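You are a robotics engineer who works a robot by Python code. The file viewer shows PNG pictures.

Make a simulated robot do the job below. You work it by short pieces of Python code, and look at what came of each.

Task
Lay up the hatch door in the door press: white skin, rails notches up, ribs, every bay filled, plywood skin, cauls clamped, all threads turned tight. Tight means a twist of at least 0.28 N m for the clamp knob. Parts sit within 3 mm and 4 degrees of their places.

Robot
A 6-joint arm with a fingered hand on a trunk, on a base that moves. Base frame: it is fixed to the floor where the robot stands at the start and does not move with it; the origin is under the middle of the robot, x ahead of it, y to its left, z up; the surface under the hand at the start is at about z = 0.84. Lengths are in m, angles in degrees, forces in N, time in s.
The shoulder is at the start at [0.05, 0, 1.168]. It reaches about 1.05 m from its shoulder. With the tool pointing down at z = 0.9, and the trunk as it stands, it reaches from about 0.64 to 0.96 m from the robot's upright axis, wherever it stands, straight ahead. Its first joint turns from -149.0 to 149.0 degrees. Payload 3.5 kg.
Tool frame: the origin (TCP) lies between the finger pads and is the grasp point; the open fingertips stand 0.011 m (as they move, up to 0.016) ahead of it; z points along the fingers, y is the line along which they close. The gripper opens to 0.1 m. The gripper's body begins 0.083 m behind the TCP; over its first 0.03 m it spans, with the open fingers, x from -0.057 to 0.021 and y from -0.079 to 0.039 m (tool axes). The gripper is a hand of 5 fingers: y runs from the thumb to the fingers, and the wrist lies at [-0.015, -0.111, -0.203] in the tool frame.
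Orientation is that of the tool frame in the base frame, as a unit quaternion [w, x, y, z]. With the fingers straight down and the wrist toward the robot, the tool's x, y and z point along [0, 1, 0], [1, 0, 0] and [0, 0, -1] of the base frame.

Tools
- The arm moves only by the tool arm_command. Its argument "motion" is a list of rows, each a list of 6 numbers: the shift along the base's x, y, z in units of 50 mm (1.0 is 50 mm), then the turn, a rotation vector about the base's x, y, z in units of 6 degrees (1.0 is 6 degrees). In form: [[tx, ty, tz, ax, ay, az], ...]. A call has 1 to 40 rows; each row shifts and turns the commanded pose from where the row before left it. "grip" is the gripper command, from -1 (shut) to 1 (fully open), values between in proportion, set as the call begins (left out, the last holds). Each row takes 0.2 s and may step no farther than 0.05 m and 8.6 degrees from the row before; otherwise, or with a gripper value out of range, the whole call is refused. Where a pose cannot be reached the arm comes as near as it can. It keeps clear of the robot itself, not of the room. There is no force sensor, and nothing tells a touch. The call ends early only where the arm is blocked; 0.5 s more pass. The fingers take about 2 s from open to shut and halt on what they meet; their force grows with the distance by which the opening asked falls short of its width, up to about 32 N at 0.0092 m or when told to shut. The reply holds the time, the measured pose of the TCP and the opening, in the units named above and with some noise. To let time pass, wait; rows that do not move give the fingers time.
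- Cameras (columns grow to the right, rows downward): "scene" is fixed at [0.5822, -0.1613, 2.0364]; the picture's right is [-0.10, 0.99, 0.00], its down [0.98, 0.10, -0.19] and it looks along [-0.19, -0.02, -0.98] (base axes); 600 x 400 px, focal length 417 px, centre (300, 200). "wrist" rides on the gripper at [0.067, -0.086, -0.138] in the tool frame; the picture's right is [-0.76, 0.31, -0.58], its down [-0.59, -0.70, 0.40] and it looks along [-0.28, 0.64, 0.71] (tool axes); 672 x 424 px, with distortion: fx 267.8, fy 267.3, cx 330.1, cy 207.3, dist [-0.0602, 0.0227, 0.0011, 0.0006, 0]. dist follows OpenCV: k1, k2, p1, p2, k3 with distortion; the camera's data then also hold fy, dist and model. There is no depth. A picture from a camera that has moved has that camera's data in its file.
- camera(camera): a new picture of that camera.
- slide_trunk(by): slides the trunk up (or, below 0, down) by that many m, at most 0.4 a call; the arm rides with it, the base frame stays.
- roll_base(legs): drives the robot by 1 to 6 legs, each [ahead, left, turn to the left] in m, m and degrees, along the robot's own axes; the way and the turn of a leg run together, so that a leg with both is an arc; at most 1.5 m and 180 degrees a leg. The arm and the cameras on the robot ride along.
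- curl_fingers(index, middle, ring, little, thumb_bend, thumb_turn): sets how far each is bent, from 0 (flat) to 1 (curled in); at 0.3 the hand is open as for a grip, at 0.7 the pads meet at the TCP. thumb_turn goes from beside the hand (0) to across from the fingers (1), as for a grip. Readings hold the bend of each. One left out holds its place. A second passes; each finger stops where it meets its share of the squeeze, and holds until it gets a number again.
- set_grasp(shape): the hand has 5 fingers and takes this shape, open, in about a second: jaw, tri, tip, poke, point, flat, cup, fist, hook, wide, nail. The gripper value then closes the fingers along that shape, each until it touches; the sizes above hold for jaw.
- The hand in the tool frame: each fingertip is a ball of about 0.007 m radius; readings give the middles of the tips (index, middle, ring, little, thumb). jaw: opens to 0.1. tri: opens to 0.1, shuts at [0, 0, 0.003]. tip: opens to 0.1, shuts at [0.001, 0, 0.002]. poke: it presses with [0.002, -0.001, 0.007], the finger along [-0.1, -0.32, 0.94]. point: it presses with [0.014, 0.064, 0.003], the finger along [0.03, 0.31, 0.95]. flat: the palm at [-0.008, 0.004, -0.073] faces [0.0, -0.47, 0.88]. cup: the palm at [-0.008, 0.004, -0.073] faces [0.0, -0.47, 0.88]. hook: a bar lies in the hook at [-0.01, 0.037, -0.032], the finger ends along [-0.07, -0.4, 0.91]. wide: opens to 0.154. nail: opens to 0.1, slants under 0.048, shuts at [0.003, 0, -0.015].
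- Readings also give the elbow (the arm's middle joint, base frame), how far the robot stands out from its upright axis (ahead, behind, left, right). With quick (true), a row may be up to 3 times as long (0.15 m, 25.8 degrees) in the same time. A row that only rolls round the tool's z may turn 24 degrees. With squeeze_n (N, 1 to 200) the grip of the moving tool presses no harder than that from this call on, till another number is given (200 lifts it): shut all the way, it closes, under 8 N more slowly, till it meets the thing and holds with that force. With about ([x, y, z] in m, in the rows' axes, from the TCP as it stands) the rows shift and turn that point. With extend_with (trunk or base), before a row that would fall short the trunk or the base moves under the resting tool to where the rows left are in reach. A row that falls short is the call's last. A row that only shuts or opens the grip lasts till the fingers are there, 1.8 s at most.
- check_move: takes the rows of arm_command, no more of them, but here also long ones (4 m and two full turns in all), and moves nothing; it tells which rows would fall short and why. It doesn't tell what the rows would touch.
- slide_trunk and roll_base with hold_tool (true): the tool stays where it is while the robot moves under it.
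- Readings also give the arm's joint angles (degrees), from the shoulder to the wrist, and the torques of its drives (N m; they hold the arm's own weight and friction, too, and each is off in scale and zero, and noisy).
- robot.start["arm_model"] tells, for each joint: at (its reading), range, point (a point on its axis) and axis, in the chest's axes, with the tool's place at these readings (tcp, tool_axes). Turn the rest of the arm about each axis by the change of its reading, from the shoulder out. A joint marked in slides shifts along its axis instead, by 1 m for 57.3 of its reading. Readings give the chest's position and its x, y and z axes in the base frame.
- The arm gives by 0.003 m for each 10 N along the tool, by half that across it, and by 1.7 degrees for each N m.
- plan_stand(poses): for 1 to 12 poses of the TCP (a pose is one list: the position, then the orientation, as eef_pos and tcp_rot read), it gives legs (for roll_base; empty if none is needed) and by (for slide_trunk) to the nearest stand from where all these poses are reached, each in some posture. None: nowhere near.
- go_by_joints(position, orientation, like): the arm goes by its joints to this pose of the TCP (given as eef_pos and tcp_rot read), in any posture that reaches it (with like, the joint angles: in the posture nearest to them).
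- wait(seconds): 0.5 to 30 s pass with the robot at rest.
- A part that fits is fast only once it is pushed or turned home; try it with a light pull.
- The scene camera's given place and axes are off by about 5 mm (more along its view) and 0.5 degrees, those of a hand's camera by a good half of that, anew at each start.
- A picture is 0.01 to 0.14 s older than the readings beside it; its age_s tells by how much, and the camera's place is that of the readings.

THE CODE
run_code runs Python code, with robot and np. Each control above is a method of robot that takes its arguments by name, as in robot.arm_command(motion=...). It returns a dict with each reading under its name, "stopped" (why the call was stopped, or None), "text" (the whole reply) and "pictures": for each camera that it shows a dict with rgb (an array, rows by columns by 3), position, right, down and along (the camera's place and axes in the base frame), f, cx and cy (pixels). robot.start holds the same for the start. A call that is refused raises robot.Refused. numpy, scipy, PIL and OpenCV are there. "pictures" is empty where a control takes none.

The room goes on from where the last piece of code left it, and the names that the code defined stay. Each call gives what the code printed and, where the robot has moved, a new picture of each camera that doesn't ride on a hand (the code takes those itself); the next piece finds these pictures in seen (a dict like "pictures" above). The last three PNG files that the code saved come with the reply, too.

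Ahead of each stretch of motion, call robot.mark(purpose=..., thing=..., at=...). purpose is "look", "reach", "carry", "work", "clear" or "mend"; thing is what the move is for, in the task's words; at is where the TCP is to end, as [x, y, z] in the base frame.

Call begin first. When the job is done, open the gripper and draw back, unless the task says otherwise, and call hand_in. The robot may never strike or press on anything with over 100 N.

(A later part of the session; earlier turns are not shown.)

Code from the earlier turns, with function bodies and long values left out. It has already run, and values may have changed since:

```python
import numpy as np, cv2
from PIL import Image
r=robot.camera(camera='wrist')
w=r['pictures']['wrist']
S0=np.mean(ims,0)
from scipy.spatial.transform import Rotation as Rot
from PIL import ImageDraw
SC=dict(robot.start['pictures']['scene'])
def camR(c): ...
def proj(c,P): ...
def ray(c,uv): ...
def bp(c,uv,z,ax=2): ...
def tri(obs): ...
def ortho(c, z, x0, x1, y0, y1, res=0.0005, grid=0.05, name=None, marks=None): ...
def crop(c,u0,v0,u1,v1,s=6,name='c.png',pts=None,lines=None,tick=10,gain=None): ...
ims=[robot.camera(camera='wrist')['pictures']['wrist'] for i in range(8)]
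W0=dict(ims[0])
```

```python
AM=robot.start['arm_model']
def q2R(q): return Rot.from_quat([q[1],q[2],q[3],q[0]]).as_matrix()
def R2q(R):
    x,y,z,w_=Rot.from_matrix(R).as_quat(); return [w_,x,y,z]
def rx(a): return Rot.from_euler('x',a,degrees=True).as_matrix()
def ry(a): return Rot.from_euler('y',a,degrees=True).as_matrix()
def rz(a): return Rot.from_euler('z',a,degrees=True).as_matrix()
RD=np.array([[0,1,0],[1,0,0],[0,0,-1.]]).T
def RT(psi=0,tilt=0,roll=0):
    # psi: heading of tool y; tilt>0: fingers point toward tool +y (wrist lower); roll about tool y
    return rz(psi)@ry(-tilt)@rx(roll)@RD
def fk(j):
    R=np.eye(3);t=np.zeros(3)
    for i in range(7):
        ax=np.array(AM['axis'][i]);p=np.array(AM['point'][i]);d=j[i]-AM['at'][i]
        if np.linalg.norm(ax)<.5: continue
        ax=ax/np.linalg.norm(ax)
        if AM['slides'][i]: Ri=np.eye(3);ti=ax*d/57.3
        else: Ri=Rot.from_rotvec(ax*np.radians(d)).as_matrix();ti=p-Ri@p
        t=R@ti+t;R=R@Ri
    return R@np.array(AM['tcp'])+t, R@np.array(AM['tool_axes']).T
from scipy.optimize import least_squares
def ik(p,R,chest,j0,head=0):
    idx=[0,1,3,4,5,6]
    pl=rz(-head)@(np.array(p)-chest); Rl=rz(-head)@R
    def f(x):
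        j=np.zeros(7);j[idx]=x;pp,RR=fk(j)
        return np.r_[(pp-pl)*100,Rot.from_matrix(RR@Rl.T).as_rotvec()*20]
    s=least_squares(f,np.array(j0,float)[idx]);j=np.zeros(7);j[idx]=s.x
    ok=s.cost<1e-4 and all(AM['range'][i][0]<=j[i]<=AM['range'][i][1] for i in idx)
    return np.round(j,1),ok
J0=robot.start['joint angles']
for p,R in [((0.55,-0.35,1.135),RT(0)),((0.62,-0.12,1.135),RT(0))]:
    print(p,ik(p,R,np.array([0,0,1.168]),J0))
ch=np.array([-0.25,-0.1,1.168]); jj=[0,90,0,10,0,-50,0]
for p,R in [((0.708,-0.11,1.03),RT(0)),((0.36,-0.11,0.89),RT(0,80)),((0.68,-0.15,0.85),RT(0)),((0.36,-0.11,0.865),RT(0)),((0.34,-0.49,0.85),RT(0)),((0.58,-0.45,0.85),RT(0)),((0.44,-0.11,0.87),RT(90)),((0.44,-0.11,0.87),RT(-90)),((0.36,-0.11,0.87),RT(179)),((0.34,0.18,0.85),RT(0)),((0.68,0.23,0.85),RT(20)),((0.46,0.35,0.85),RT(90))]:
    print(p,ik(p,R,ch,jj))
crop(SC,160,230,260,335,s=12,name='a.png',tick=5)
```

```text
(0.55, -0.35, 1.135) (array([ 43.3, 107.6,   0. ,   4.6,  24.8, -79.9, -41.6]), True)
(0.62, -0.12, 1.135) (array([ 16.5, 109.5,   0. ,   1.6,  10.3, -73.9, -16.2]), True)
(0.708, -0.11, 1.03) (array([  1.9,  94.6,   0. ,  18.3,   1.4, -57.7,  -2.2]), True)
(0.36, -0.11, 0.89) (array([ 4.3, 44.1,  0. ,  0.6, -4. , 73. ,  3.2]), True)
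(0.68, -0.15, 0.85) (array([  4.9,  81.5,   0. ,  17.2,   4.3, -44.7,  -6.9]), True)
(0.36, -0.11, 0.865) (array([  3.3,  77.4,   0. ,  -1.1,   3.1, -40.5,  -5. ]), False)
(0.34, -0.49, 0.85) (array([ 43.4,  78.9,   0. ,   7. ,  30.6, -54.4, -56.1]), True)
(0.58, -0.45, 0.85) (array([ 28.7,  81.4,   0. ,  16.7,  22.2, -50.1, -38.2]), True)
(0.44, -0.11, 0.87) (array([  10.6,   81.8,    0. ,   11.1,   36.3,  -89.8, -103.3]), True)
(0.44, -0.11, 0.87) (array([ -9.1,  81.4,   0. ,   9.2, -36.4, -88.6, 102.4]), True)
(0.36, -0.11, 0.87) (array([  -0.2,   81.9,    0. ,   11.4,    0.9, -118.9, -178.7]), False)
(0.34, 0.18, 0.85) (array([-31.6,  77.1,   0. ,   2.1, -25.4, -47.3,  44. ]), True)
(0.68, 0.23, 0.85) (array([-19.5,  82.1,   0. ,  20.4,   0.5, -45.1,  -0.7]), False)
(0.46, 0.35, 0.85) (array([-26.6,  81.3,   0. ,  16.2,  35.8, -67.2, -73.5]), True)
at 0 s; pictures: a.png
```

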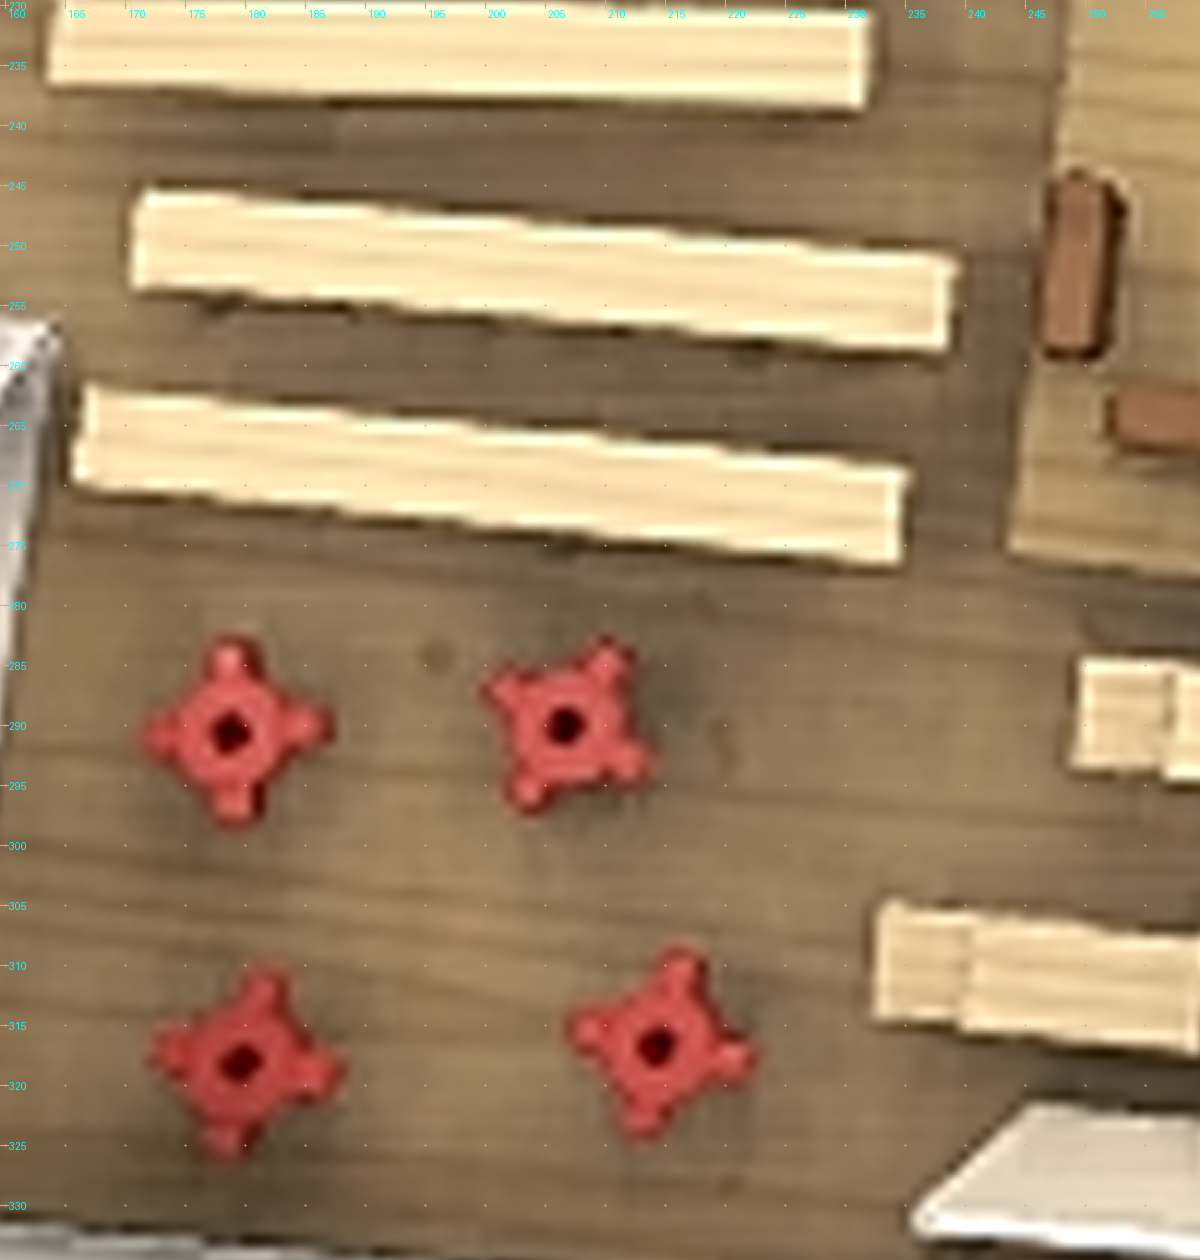

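```python
M={'k_nr':((178.8,290.7),(219.8,130.5)),'k_nl':((206.6,290.0),(180.5,105.0)),'k_fr':((179.7,318.0),(234.6,107.5)),'k_fl':((214.3,316.6),(189.7,78.0)),
'rib6_fl':((234.3,276.6),(123.8,87.3)),'rib6_nl':((235.2,268.8),(112.3,93.6)),'rib6_fr':((165.7,269.9),(224.3,162)),'rib6_nr':((166.6,261.8),(216,171.8)),
'plate_fr':((243.7,275.6),(106.3,82)),'rail1_nr':((249.2,284.4),(106.5,70.3)),'rail1_fr':((248.5,293.4),(118,63.8)),'rail2_nr':((232.8,305),(155,73.7)),'rail2_fr':((232.2,314.2),(164,67.5))}
for k,(a,b) in M.items():
    P,e=tri([(SC,a),(W0,b)]);print(k,np.round(P,4),e)
print('white bottom',bp(W0,(153.5,50),0.835),'ply bottom',bp(W0,(159,47),0.835),'wall',bp(W0,[(164,43),(215,86),(255,119)],0.83))
```

```text
k_nr [ 0.6408 -0.4833  0.8744] [array([ 1.34, -0.65]), array([2.18, 0.2 ])]
k_nl [ 0.631  -0.4087  0.8756] [array([ 1.08, -0.68]), array([2.1 , 0.17])]
k_fr [ 0.7116 -0.4696  0.8746] [array([ 1.3 , -0.59]), array([1.86, 0.25])]
k_fl [ 0.698  -0.3779  0.8746] [array([ 1.18, -0.74]), array([2.06, 0.26])]
rib6_fl [ 0.5879 -0.3394  0.8767] [array([ 0.71, -0.59]), array([1.85, 0.13])]
rib6_nl [ 0.5665 -0.3396  0.876 ] [array([ 0.79, -0.69]), array([2.24, 0.12])]
rib6_fr [ 0.5891 -0.5271  0.8757] [array([ 1.49, -0.66]), array([2.53, 0.16])]
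rib6_nr [ 0.5663 -0.5285  0.8716] [array([ 1.89, -0.88]), array([3.39, 0.13])]
plate_fr [ 0.5826 -0.3154  0.8681] [array([ 0.69, -0.61]), array([1.94, 0.14])]
rail1_nr [ 0.6042 -0.2973  0.8645] [array([ 0.85, -0.76]), array([2.36, 0.22])]
rail1_fr [ 0.6283 -0.2959  0.8656] [array([ 0.91, -0.78]), array([2.32, 0.26])]
rail2_nr [ 0.6638 -0.3348  0.8625] [array([ 0.96, -0.71]), array([2.  , 0.22])]
rail2_fr [ 0.6881 -0.3331  0.8639] [array([ 0.93, -0.66]), array([1.81, 0.23])]
white bottom [[ 0.73310035 -0.27499428  0.835     ]] ply bottom [[ 0.74955387 -0.27385211  0.835     ]] wall [[ 0.77346559 -0.26690175  0.83      ]
 [ 0.76923086 -0.39424375  0.83      ]
 [ 0.76754695 -0.50152122  0.83      ]]
at 0 s; pictures: none, as the robot has not moved
```

```python
from scipy.spatial.transform import Slerp
ST={'p':np.array(robot.start['eef_pos']),'R':q2R(robot.start['tcp_rot']),'r':robot.start}
CMD={'p':ST['p'].copy(),'R':RT(0)}
def upd(r):
    ST['p']=np.array(r['eef_pos']);ST['R']=q2R(r['tcp_rot']);ST['r']=r
def ang(R1,R2): return np.degrees(np.linalg.norm(Rot.from_matrix(R1@R2.T).as_rotvec()))
def show(r=None,tips=False):
    r=r or ST['r']
    e=np.degrees(Rot.from_matrix(ST['R']@CMD['R'].T).as_rotvec())
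    print('t',r['time_s'],'p',r['eef_pos'],'err mm',np.round((ST['p']-CMD['p'])*1000,1),'deg',np.round(e,2),'w',r['gripper_width'],'stop',r['stopped'])
    print('  j',r['joint angles'],'tq',r['joint torques'],'base',r['robot x, y, heading'],'chest z',r['chest position'][2])
    if tips: print('  tips',r['fingertips'],'bend',r['bend'])
def plan(wps,p0=None,R0=None,v=0.04,wv=7.5,blend=0.03):
    # wps: (p,R[,speed per row]) ; rounded corners; returns poses
    P=[CMD['p'] if p0 is None else np.array(p0)];Rs=[CMD['R'] if R0 is None else R0];V=[]
    for w_ in wps:
        P.append(np.array(w_[0],float) if w_[0] is not None else P[-1]);Rs.append(w_[1] if len(w_)>1 and w_[1] is not None else Rs[-1]);V.append(w_[2] if len(w_)>2 else v)
    T=[0]
    for i in range(len(V)):
        T.append(T[-1]+max(np.linalg.norm(P[i+1]-P[i])/V[i],ang(Rs[i+1],Rs[i])/(wv*min(1,V[i]/0.015)),1e-3))
    T=np.array(T);P=np.array(P);n=max(1,int(np.ceil(T[-1]-1e-6)))
    sl=Slerp(T,Rot.from_matrix(np.array(Rs)))
    ts=np.linspace(0,T[-1],n+1)[1:]
    out=[]
    for t in ts:
        t=min(t,T[-1]); h=min(0.8,t,T[-1]-t) if blend else 0
        tt=np.clip(t+np.linspace(-h,h,9),0,T[-1])
        p=np.array([np.interp(tt,T,P[:,k]).mean() for k in range(3)])
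        out.append((p,sl(tt).mean().as_matrix()))
    return out
def rows_of(poses,p0=None,R0=None):
    p=CMD['p'] if p0 is None else p0;R=CMD['R'] if R0 is None else R0;rows=[]
    for q,Q in poses:
        rows.append([float(x) for x in np.r_[(q-p)/0.05,np.degrees(Rot.from_matrix(Q@R.T).as_rotvec())/6]]);p,R=q,Q
    return rows
def run(poses,grip=None,hold=0,quiet=False,**kw):
    rows=rows_of(poses)+[[0.]*6]*hold
    for i in range(0,len(rows),40):
        a=dict(kw)
        if grip is not None and i==0:a['grip']=grip
        r=robot.arm_command(motion=rows[i:i+40],**a);upd(r)
        if r['stopped']: break
    if poses: CMD['p'],CMD['R']=poses[-1][0].copy(),poses[-1][1].copy()
    if r['stopped']:
        print('STOPPED',r['text']); CMD['p'],CMD['R']=ST['p'].copy(),ST['R'].copy()
    if not quiet: show()
    return r
def go(wps,grip=None,v=0.04,wv=7.5,blend=True,**kw): return run(plan(wps,v=v,wv=wv,blend=blend),grip=grip,**kw)
def chk(wps,**kw):
    rows=rows_of(plan(wps,**kw)); print(len(rows),robot.check_move(motion=rows[:40])['text'])
VIEWS={'W0':W0}; W0['tp']=ST['p'].copy(); W0['tR']=ST['R'].copy(); W0['rd']=robot.start
def wpic(name,n=6,save='w.png',s=2):
    ims=[robot.camera(camera='wrist')['pictures']['wrist'] for i in range(n)]
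    c=dict(ims[-1]);c['rgb']=np.mean([i['rgb'] for i in ims],0);c['tp']=ST['p'].copy();c['tR']=ST['R'].copy();c['rd']=ST['r'];c['cp']=CMD['p'].copy();c['cR']=CMD['R'].copy()
    VIEWS[name]=c
    if save: crop(c,0,0,672,424,s=s,name=save,tick=50,gain=0.85)
    return c
def spic(name,n=8):
    c=dict(SC);c['rgb']=np.mean([robot.camera(camera='scene')['pictures']['scene']['rgb'] for i in range(n)],0);c['tp']=ST['p'].copy();c['tR']=ST['R'].copy();c['rd']=ST['r']
    VIEWS[name]=c;return c
VIEWS['S0']=SC; SC['tp']=W0['tp'];SC['tR']=W0['tR'];SC['rd']=robot.start
wp=[((0.50,-0.36,1.135),RT(15))]
chk(wp)
print(ik(wp[0][0],wp[0][1],np.array([0,0,1.168]),J0))
```

```text
8 every row is in reach
fingertips at the last pose, as now bent (base frame): [[0.551, -0.339, 1.136], [0.557, -0.355, 1.132], [0.562, -0.372, 1.136], [0.562, -0.387, 1.157], [0.443, -0.374, 1.133]]
(array([ 49.4, 107.6,   0. ,   4.5,  32.9, -89.7, -59.2]), True)
at 0 s; pictures: scene
```

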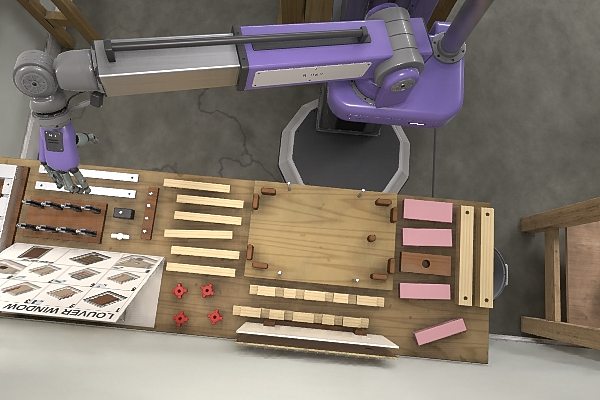

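```python
robot.mark(purpose='reach',thing='white skin',at=[0.50,-0.36,1.135])
go(wp)
wpic('W1'); S1=spic('S1')
crop(S1,0,0,600,400,s=3,name='s.png',tick=50)
```

```text
t 2.1 p [0.4987, -0.3595, 1.1364] err mm [-1.3  0.5  1.4] deg [-0.11  0.23 -0.21] w 0.1 stop None
  j [49.2, 108.1, 0.0, 4.4, 32.5, -90.0, -58.8] tq [2.75, 15.88, 0.01, 6.0, 1.23, 0.31, -0.1] base [-0.0009, -0.0008, -0.0] chest z 1.1674
at 2 s; pictures: scene, w.png, s.png
```

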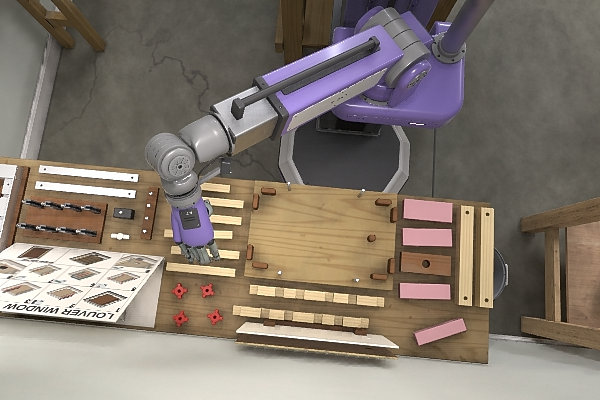

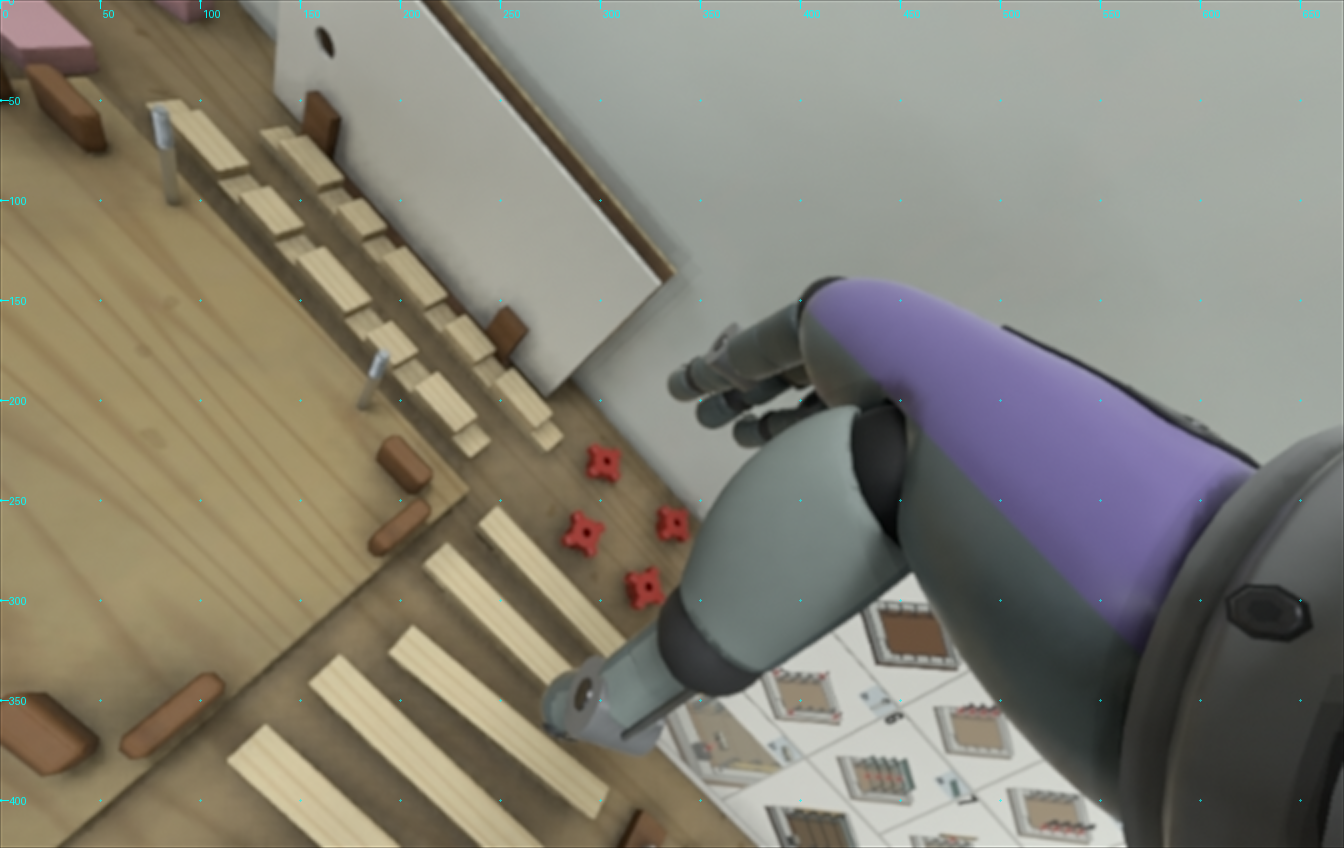

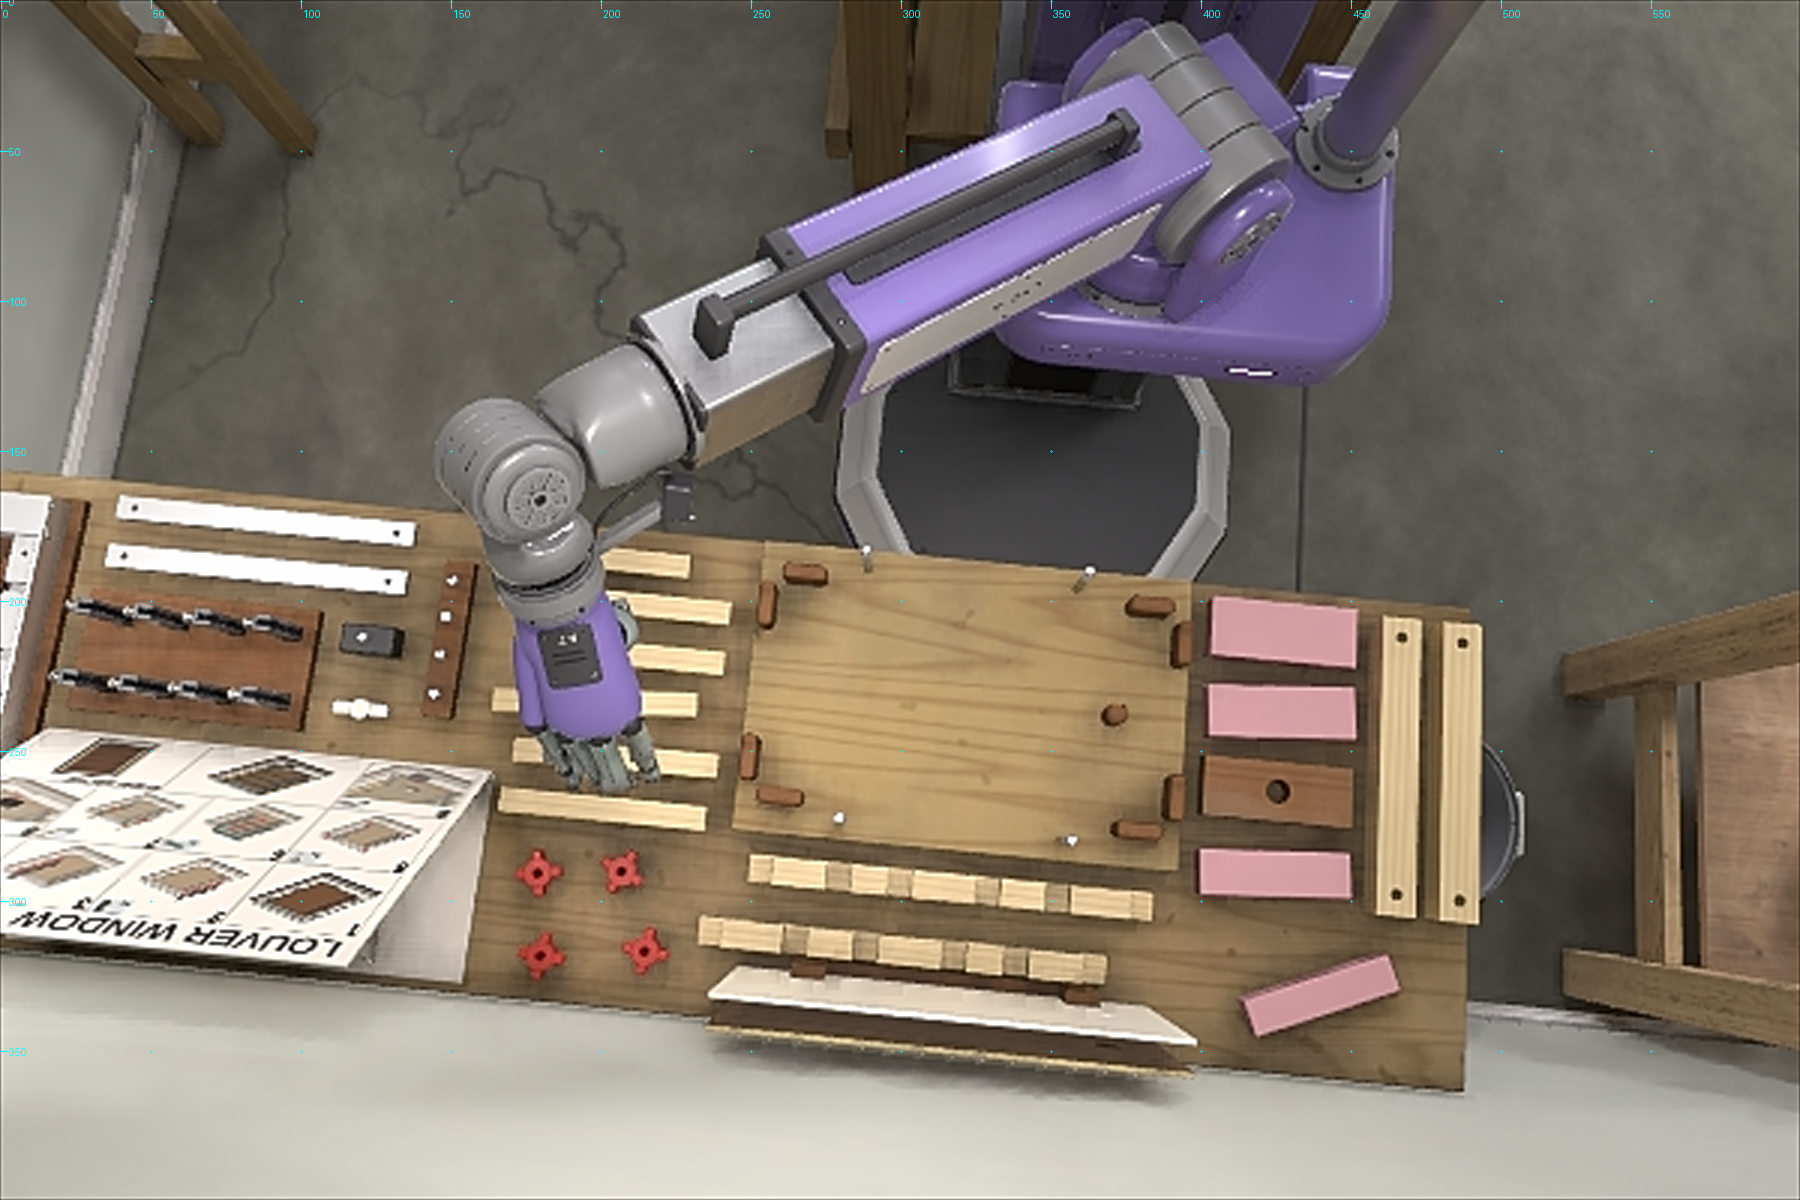

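```python
W1=VIEWS['W1']
crop(W1,170,110,370,310,s=7,name='a.png',gain=0.8)
crop(W1,0,0,240,180,s=6,name='b.png',gain=0.8)
crop(W1,0,240,330,424,s=5,name='c.png',gain=0.8)
print(bp(SC,[(293,63),(293,85),(100,50),(430,30)],0.0),bp(SC,[(310,45),(278,52)],0.2))
```

```text
[[-0.54261263 -0.31590876  0.        ]
 [-0.41769564 -0.30248368  0.        ]
 [-0.51079946 -1.3494198   0.        ]
 [-0.81183387  0.39862786  0.        ]] [[-0.53466479 -0.22917132  0.2       ]
 [-0.48190578 -0.37867552  0.2       ]]
at 2 s; pictures: a.png, b.png, c.png
```

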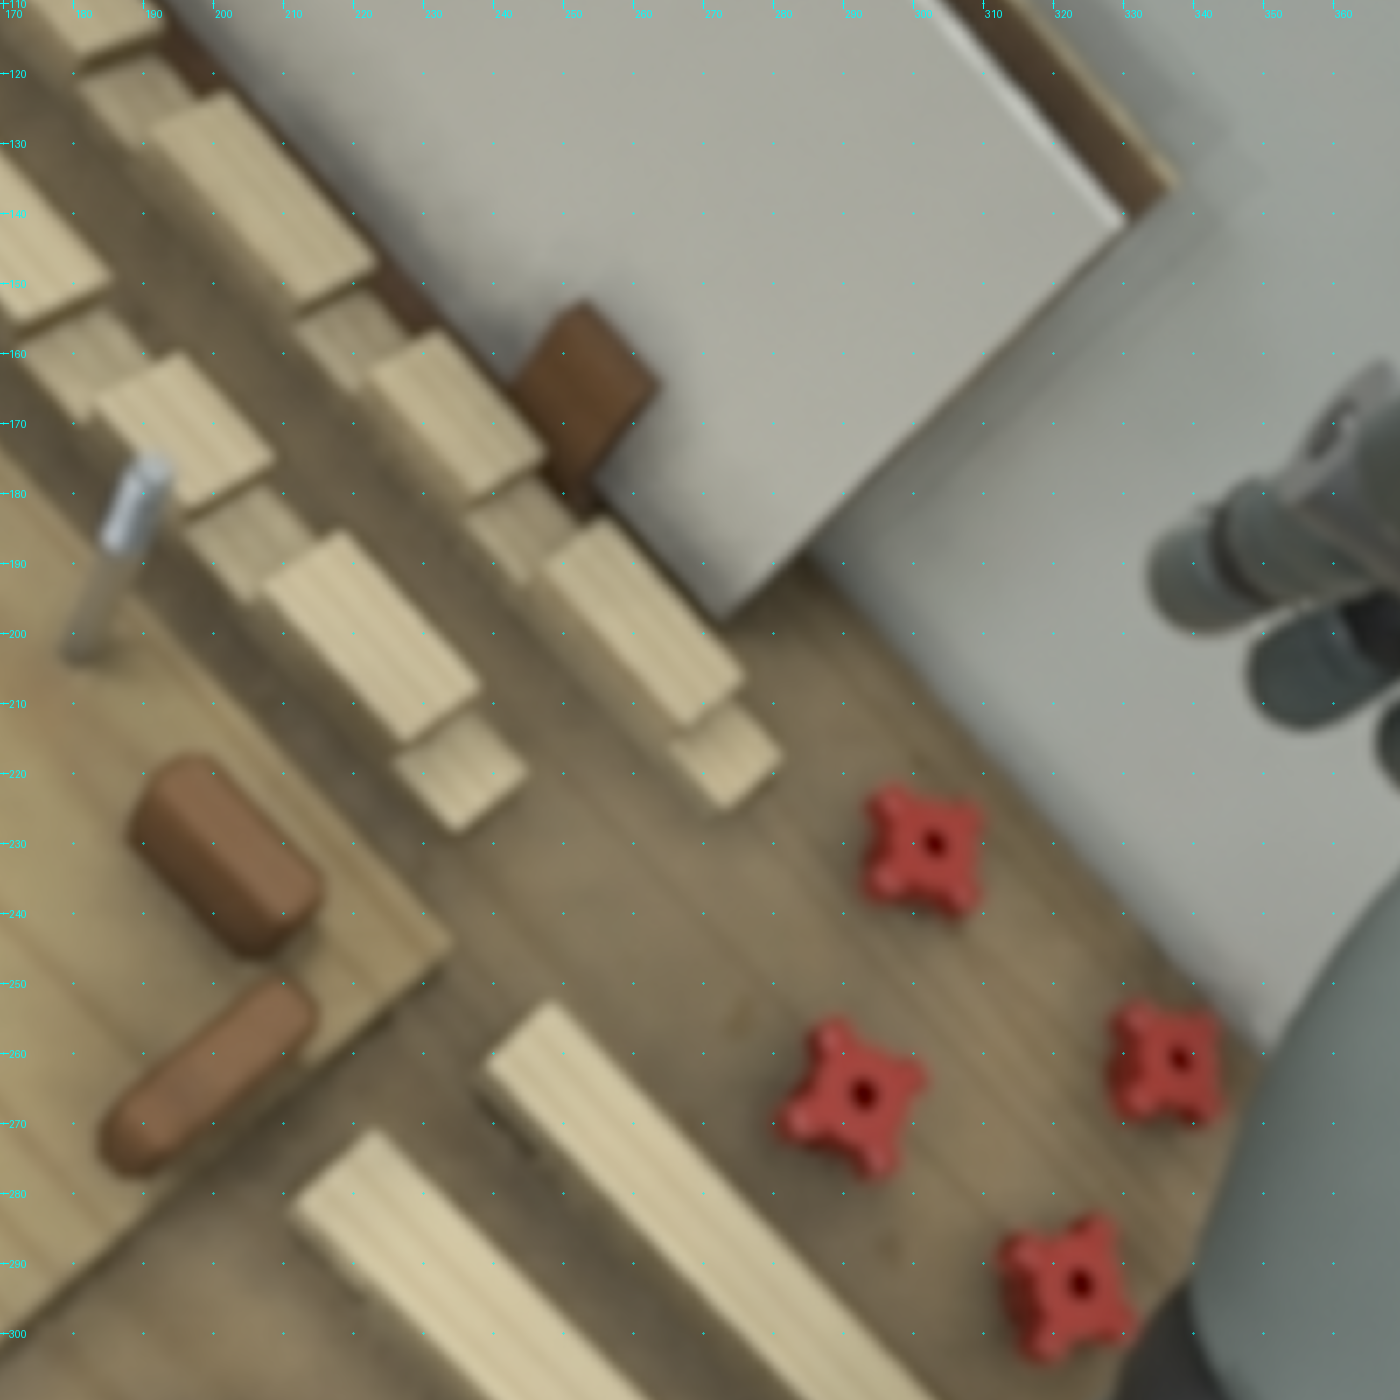

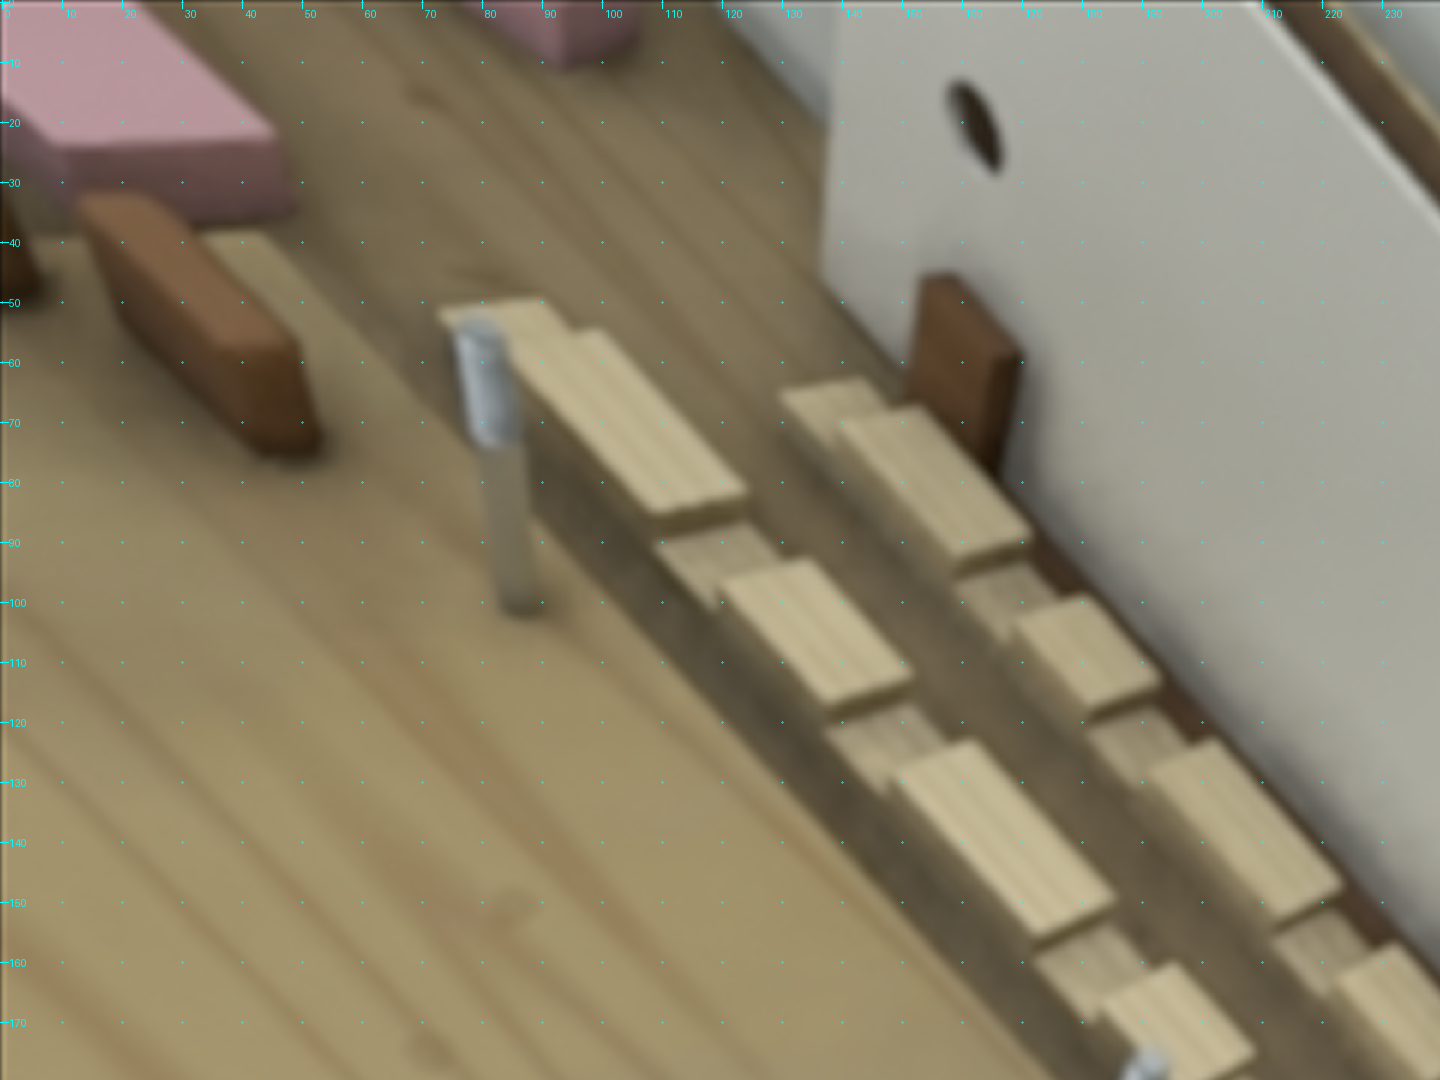

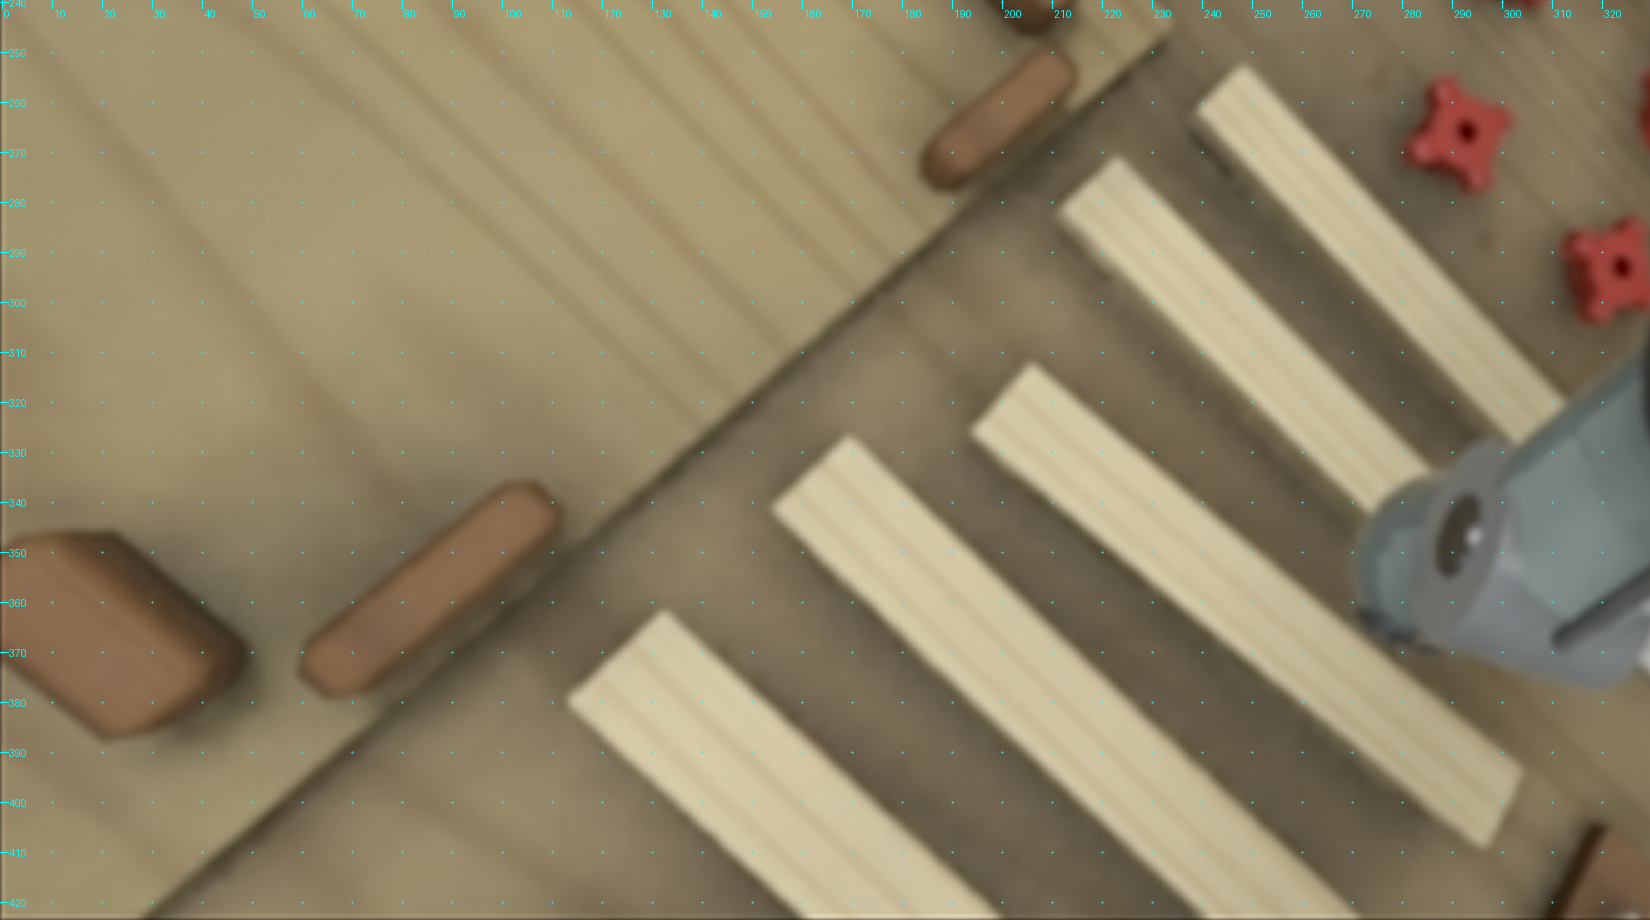

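```python
PAR={}; PRI={}
def par(n,v,s=None):
    PAR[n]=float(v)
    if s is not None: PRI[n]=(float(v),s)
for i in range(3):
    par('wt%d'%i,0,0.003);par('wr%d'%i,0,np.radians(0.3));par('st%d'%i,0,0.005 if i<2 else 0.008);par('sr%d'%i,0,np.radians(0.5))
def addview(n,st=0.0004,sr=0.06):
    for i in range(3): par(n+'_t%d'%i,0,st);par(n+'_r%d'%i,0,np.radians(sr))
def rv(v): return cv2.Rodrigues(np.array(v,float))[0]
def cam(n,P=None):
    P=PAR if P is None else P
    c=VIEWS[n] if isinstance(n,str) else n
    o=dict(c);Rc=camR(c).T
    u,_,vt=np.linalg.svd(Rc);Rc=u@vt
    g=lambda k:np.array([P.get(k+str(i),0.) for i in range(3)])
    if 'dist' in c:
        pos=c['position']+Rc@g('wt');Rn=Rc@rv(g('wr'))
        if isinstance(n,str): pos=pos+g(n+'_t');Rn=rv(g(n+'_r'))@Rn
    else:
        pos=c['position']+Rc@g('st');Rn=Rc@rv(g('sr'))
    o['position']=pos;o['right'],o['down'],o['along']=Rn.T
    return o
addview('W0');addview('W1')
def px(u0,v0,s,x,y): return (u0+(x+0.5)/s-0.5,v0+(y+0.5)/s-0.5)
OBS=[]  # (view,point,uv,sigma)
for k,(a,b) in M.items(): OBS+= [('S0',k,a,0.3),('W0',k,b,0.4)]
A=lambda x,y:px(170,110,7,x,y)
for k,uv in {'k_fl':A(935,844),'k_nl':A(864,1094),'k_fr':A(1180,1059),'k_nr':A(1080,1283),'rib6_fl':A(552,999),'rib6_nl':A(482,1064),'plate_fr':A(455,940),'rail1_nr':A(457,835),'rail1_fr':A(530,770),'rail2_nr':A(724,813),'rail2_fr':A(785,757),'wh_tr':A(1126,228),'pl_tr':A(1176,186),'studfr':A(153,466)}.items(): OBS.append(('W1',k,uv,0.4))
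B=lambda x,y:px(0,0,6,x,y)
for k,uv in {'rail1_nl':B(435,311),'rail1_fl':B(541,296),'rail2_nl':B(777,390),'rail2_fl':B(863,376),'plate_fl':B(266,230),'studfl':B(478,326)}.items(): OBS.append(('W1',k,uv,0.5))
C=lambda x,y:px(220,270,8,x,y)
for k,uv in {'rail1_nl':C(1315,221),'rail1_fl':C(1310,297),'rail2_nl':C(1194,388),'rail2_fl':C(1186,466),'plate_fl':C(1382,161),'wh_tr':C(128,494),'pl_tr':C(120,579),'studfr':C(476,20),'studfl':C(1100,80)}.items(): OBS.append(('S0',k,uv,0.4))
def solve_pts(OBS):
    names=sorted({o[1] for o in OBS})
    P0={n:tri([(cam(o[0]),o[2]) for o in OBS if o[1]==n])[0] for n in names}
    keys=list(PRI)
    def f(x):
        P=dict(PAR);P.update(zip(keys,x));X=dict(zip(names,x[len(keys):].reshape(-1,3)));cs={v:cam(v,P) for v in {o[0] for o in OBS}}
        r=[(proj(cs[v],X[n])[0]-uv)/s for v,n,uv,s in OBS]
        return np.r_[np.ravel(r),[(P[k]-PRI[k][0])/PRI[k][1] for k in keys]]
    s=least_squares(f,np.r_[[PAR[k] for k in keys],np.ravel([P0[n] for n in names])],x_scale=0.001)
    PAR.update(zip(keys,s.x));sd=np.sqrt(np.diag(np.linalg.inv(s.jac.T@s.jac)))
    X=dict(zip(names,s.x[len(keys):].reshape(-1,3)));print('rms',np.sqrt(np.mean(s.fun**2)))
    for k,d in list(zip(keys,sd))[:12]: print(k,round(PAR[k]*1000,2),round(d*1000,2),end='; ')
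    print()
    for n,d in zip(names,sd[len(keys):].reshape(-1,3)): print(n,np.round(X[n],4),np.round(d*1000,1))
    return X
X=solve_pts(OBS)
c=cam('W1');print('wall',bp(c,[A(810,555),A(1255,1045),B(730,10)],0.845),'white bottom',bp(c,[A(724,622),B(822,280)],0.852))
```

```text
rms 0.41160416932120647
wt0 0.24 2.69; wr0 -1.9 4.35; st0 -0.13 3.69; sr0 -2.03 4.58; wt1 -0.16 2.61; wr1 1.33 4.31; st1 -0.0 4.34; sr1 8.22 3.3; wt2 -0.04 2.9; wr2 -5.57 2.59; st2 1.62 5.24; sr2 4.67 4.11; 
k_fl [ 0.7005 -0.3738  0.8664] [4.4 3.5 3.9]
k_fr [ 0.7134 -0.4663  0.8674] [4.4 3.6 3.9]
k_nl [ 0.6332 -0.4045  0.8665] [4.1 3.4 3.8]
k_nr [ 0.6424 -0.48    0.8662] [4.2 3.5 3.8]
pl_tr [ 0.7338 -0.2892  1.0402] [4.1 3.2 3.4]
plate_fl [0.584  0.1023 0.8589] [4.2 4.  4.8]
plate_fr [ 0.5855 -0.3098  0.8581] [4.  3.2 3.9]
rail1_fl [0.6299 0.0828 0.8536] [4.4 4.  4.9]
rail1_fr [ 0.631  -0.2901  0.8558] [4.1 3.3 4. ]
rail1_nl [0.6051 0.0827 0.8522] [4.3 4.  4.9]
rail1_nr [ 0.6066 -0.2913  0.8541] [4.  3.2 4. ]
rail2_fl [0.6904 0.0437 0.8538] [4.6 3.9 4.8]
rail2_fr [ 0.6906 -0.3288  0.8553] [4.4 3.4 4. ]
rail2_nl [0.6651 0.0444 0.8532] [4.5 3.9 4.8]
rail2_nr [ 0.6664 -0.3299  0.8531] [4.3 3.4 4. ]
rib6_fl [ 0.5902 -0.3344  0.8668] [4.  3.2 3.8]
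rib6_fr [ 0.5905 -0.5241  0.8674] [4.1 3.4 3.9]
rib6_nl [ 0.5684 -0.3345  0.8657] [3.9 3.1 3.8]
rib6_nr [ 0.5676 -0.5254  0.8626] [4.1 3.4 3.9]
studfl [ 0.5657 -0.0074  0.943 ] [3.8 3.5 4.2]
studfr [ 0.5665 -0.2089  0.9447] [3.7 3.  4. ]
wh_tr [ 0.7105 -0.2901  1.0405] [4.1 3.2 3.4]
wall [[ 0.75175534 -0.29074927  0.845     ]
 [ 0.75588861 -0.49137037  0.845     ]
 [ 0.75176733  0.18847887  0.845     ]] white bottom [[ 0.70749965 -0.29092655  0.852     ]
 [ 0.70344472  0.07988489  0.852     ]]
at 2 s; pictures: none, as the robot has not moved
```

```python
ch=np.array([-0.05,0.30,1.168]); jj=[45,90,0,10,30,-70,-50]
for p,R in [((0.708,-0.105,1.03),RT(0,15)),((0.708,-0.105,1.12),RT(0,15)),((0.5,-0.105,1.06),RT(0,15)),((0.41,-0.105,1.0),RT(0,40)),((0.36,-0.105,0.88),RT(0,65)),((0.36,-0.105,0.89),RT(0,85)),((0.68,-0.145,0.855),RT(0)),((0.53,-0.105,0.87),RT(0)),((0.45,-0.105,0.95),RT(-90))]:
    j,ok=ik(p,R,ch,jj);print(p,j,ok)
print(ik((0.36,-0.105,0.87),RT(180),ch,[40,80,0,8,-30,-100,130]))
def base(legs,**kw):
    r=robot.roll_base(legs=legs,**kw);upd(r)
    if not kw.get('hold_tool'): CMD['p'],CMD['R']=ST['p'].copy(),ST['R'].copy()
    show();return r
robot.mark(purpose='reach',thing='white skin',at=[0.45,-0.06,1.135])
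r=base([[-0.05,0.30,0]]);print(r['text'])
wpic('W2');S2=spic('S2');crop(S2,0,0,600,400,s=3,name='s.png',tick=50)
```

```text
(0.708, -0.105, 1.03) [ 37.5  92.4   0.   12.1  36.9 -53.2 -49.5] True
(0.708, -0.105, 1.12) [ 37.5  99.7   0.   12.7  34.  -59.2 -44.3] True
(0.5, -0.105, 1.06) [ 51.1  96.2   0.    3.7  42.7 -64.8 -58.7] True
(0.41, -0.105, 1.0) [ 65.2  79.6   0.   -0.5  80.5 -63.8 -95.2] False
(0.36, -0.105, 0.88) [  73.    55.4    0.     3.1  109.7  -83.2 -127.5] True
(0.36, -0.105, 0.89) [  70.6   50.2    0.     5.8  126.3  -97.  -133.1] True
(0.68, -0.145, 0.855) [ 39.   81.4   0.   14.9  27.8 -54.5 -49.9] True
(0.53, -0.105, 0.87) [ 45.1  80.8   0.    7.   30.6 -56.9 -56.7] True
(0.45, -0.105, 0.95) [ 34.1  88.3   0.    2.6 -32.2 -68.8  62.5] True
(array([  39.7,   81.1,    0. ,    8. ,  -24. , -109.6,  138. ]), True)
t 4.5 p [0.4483, -0.0633, 1.1376] err mm [0. 0. 0.] deg [0. 0. 0.] w 0.1 stop None
  j [49.3, 108.1, 0.0, 4.4, 32.7, -90.1, -58.8] tq [2.34, 16.55, -0.04, 6.27, 1.15, 0.4, -0.05] base [-0.0491, 0.2966, -0.0] chest z 1.1663
time_s: 4.5
eef_pos: [0.4483, -0.0633, 1.1376]
tcp_rot: [-0.002, 0.611, 0.792, -0.001]
gripper_width: 0.1
shape: jaw
bend: [0.3, 0.3, 0.3, 0.3, 0.3, 0.98]
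fingertips: [[0.0058, 0.0552, 0.0004], [-0.0114, 0.0572, 0.0045], [-0.028, 0.0567, 0.0004], [-0.0424, 0.053, -0.0205], [0.0001, -0.0578, 0.0034]]
joint angles: [49.3, 108.1, 0.0, 4.4, 32.7, -90.1, -58.8]
joint torques: [2.34, 16.55, -0.04, 6.27, 1.15, 0.4, -0.05]
elbow: [0.2842, -0.0335, 1.3122]
trunk travel left (down, up): [-0.663, 0.047]
robot x, y, heading: [-0.0491, 0.2966, -0.0]
stands out: [0.572, 0.331, 0.31, 0.46]
chest position: [-0.0493, 0.2973, 1.1663]
chest axes: [[1.0, -0.0022, -0.0003], [0.0022, 1.0, 0.0002], [0.0003, -0.0002, 1.0]]
at 4 s; pictures: scene, w.png, s.png
```

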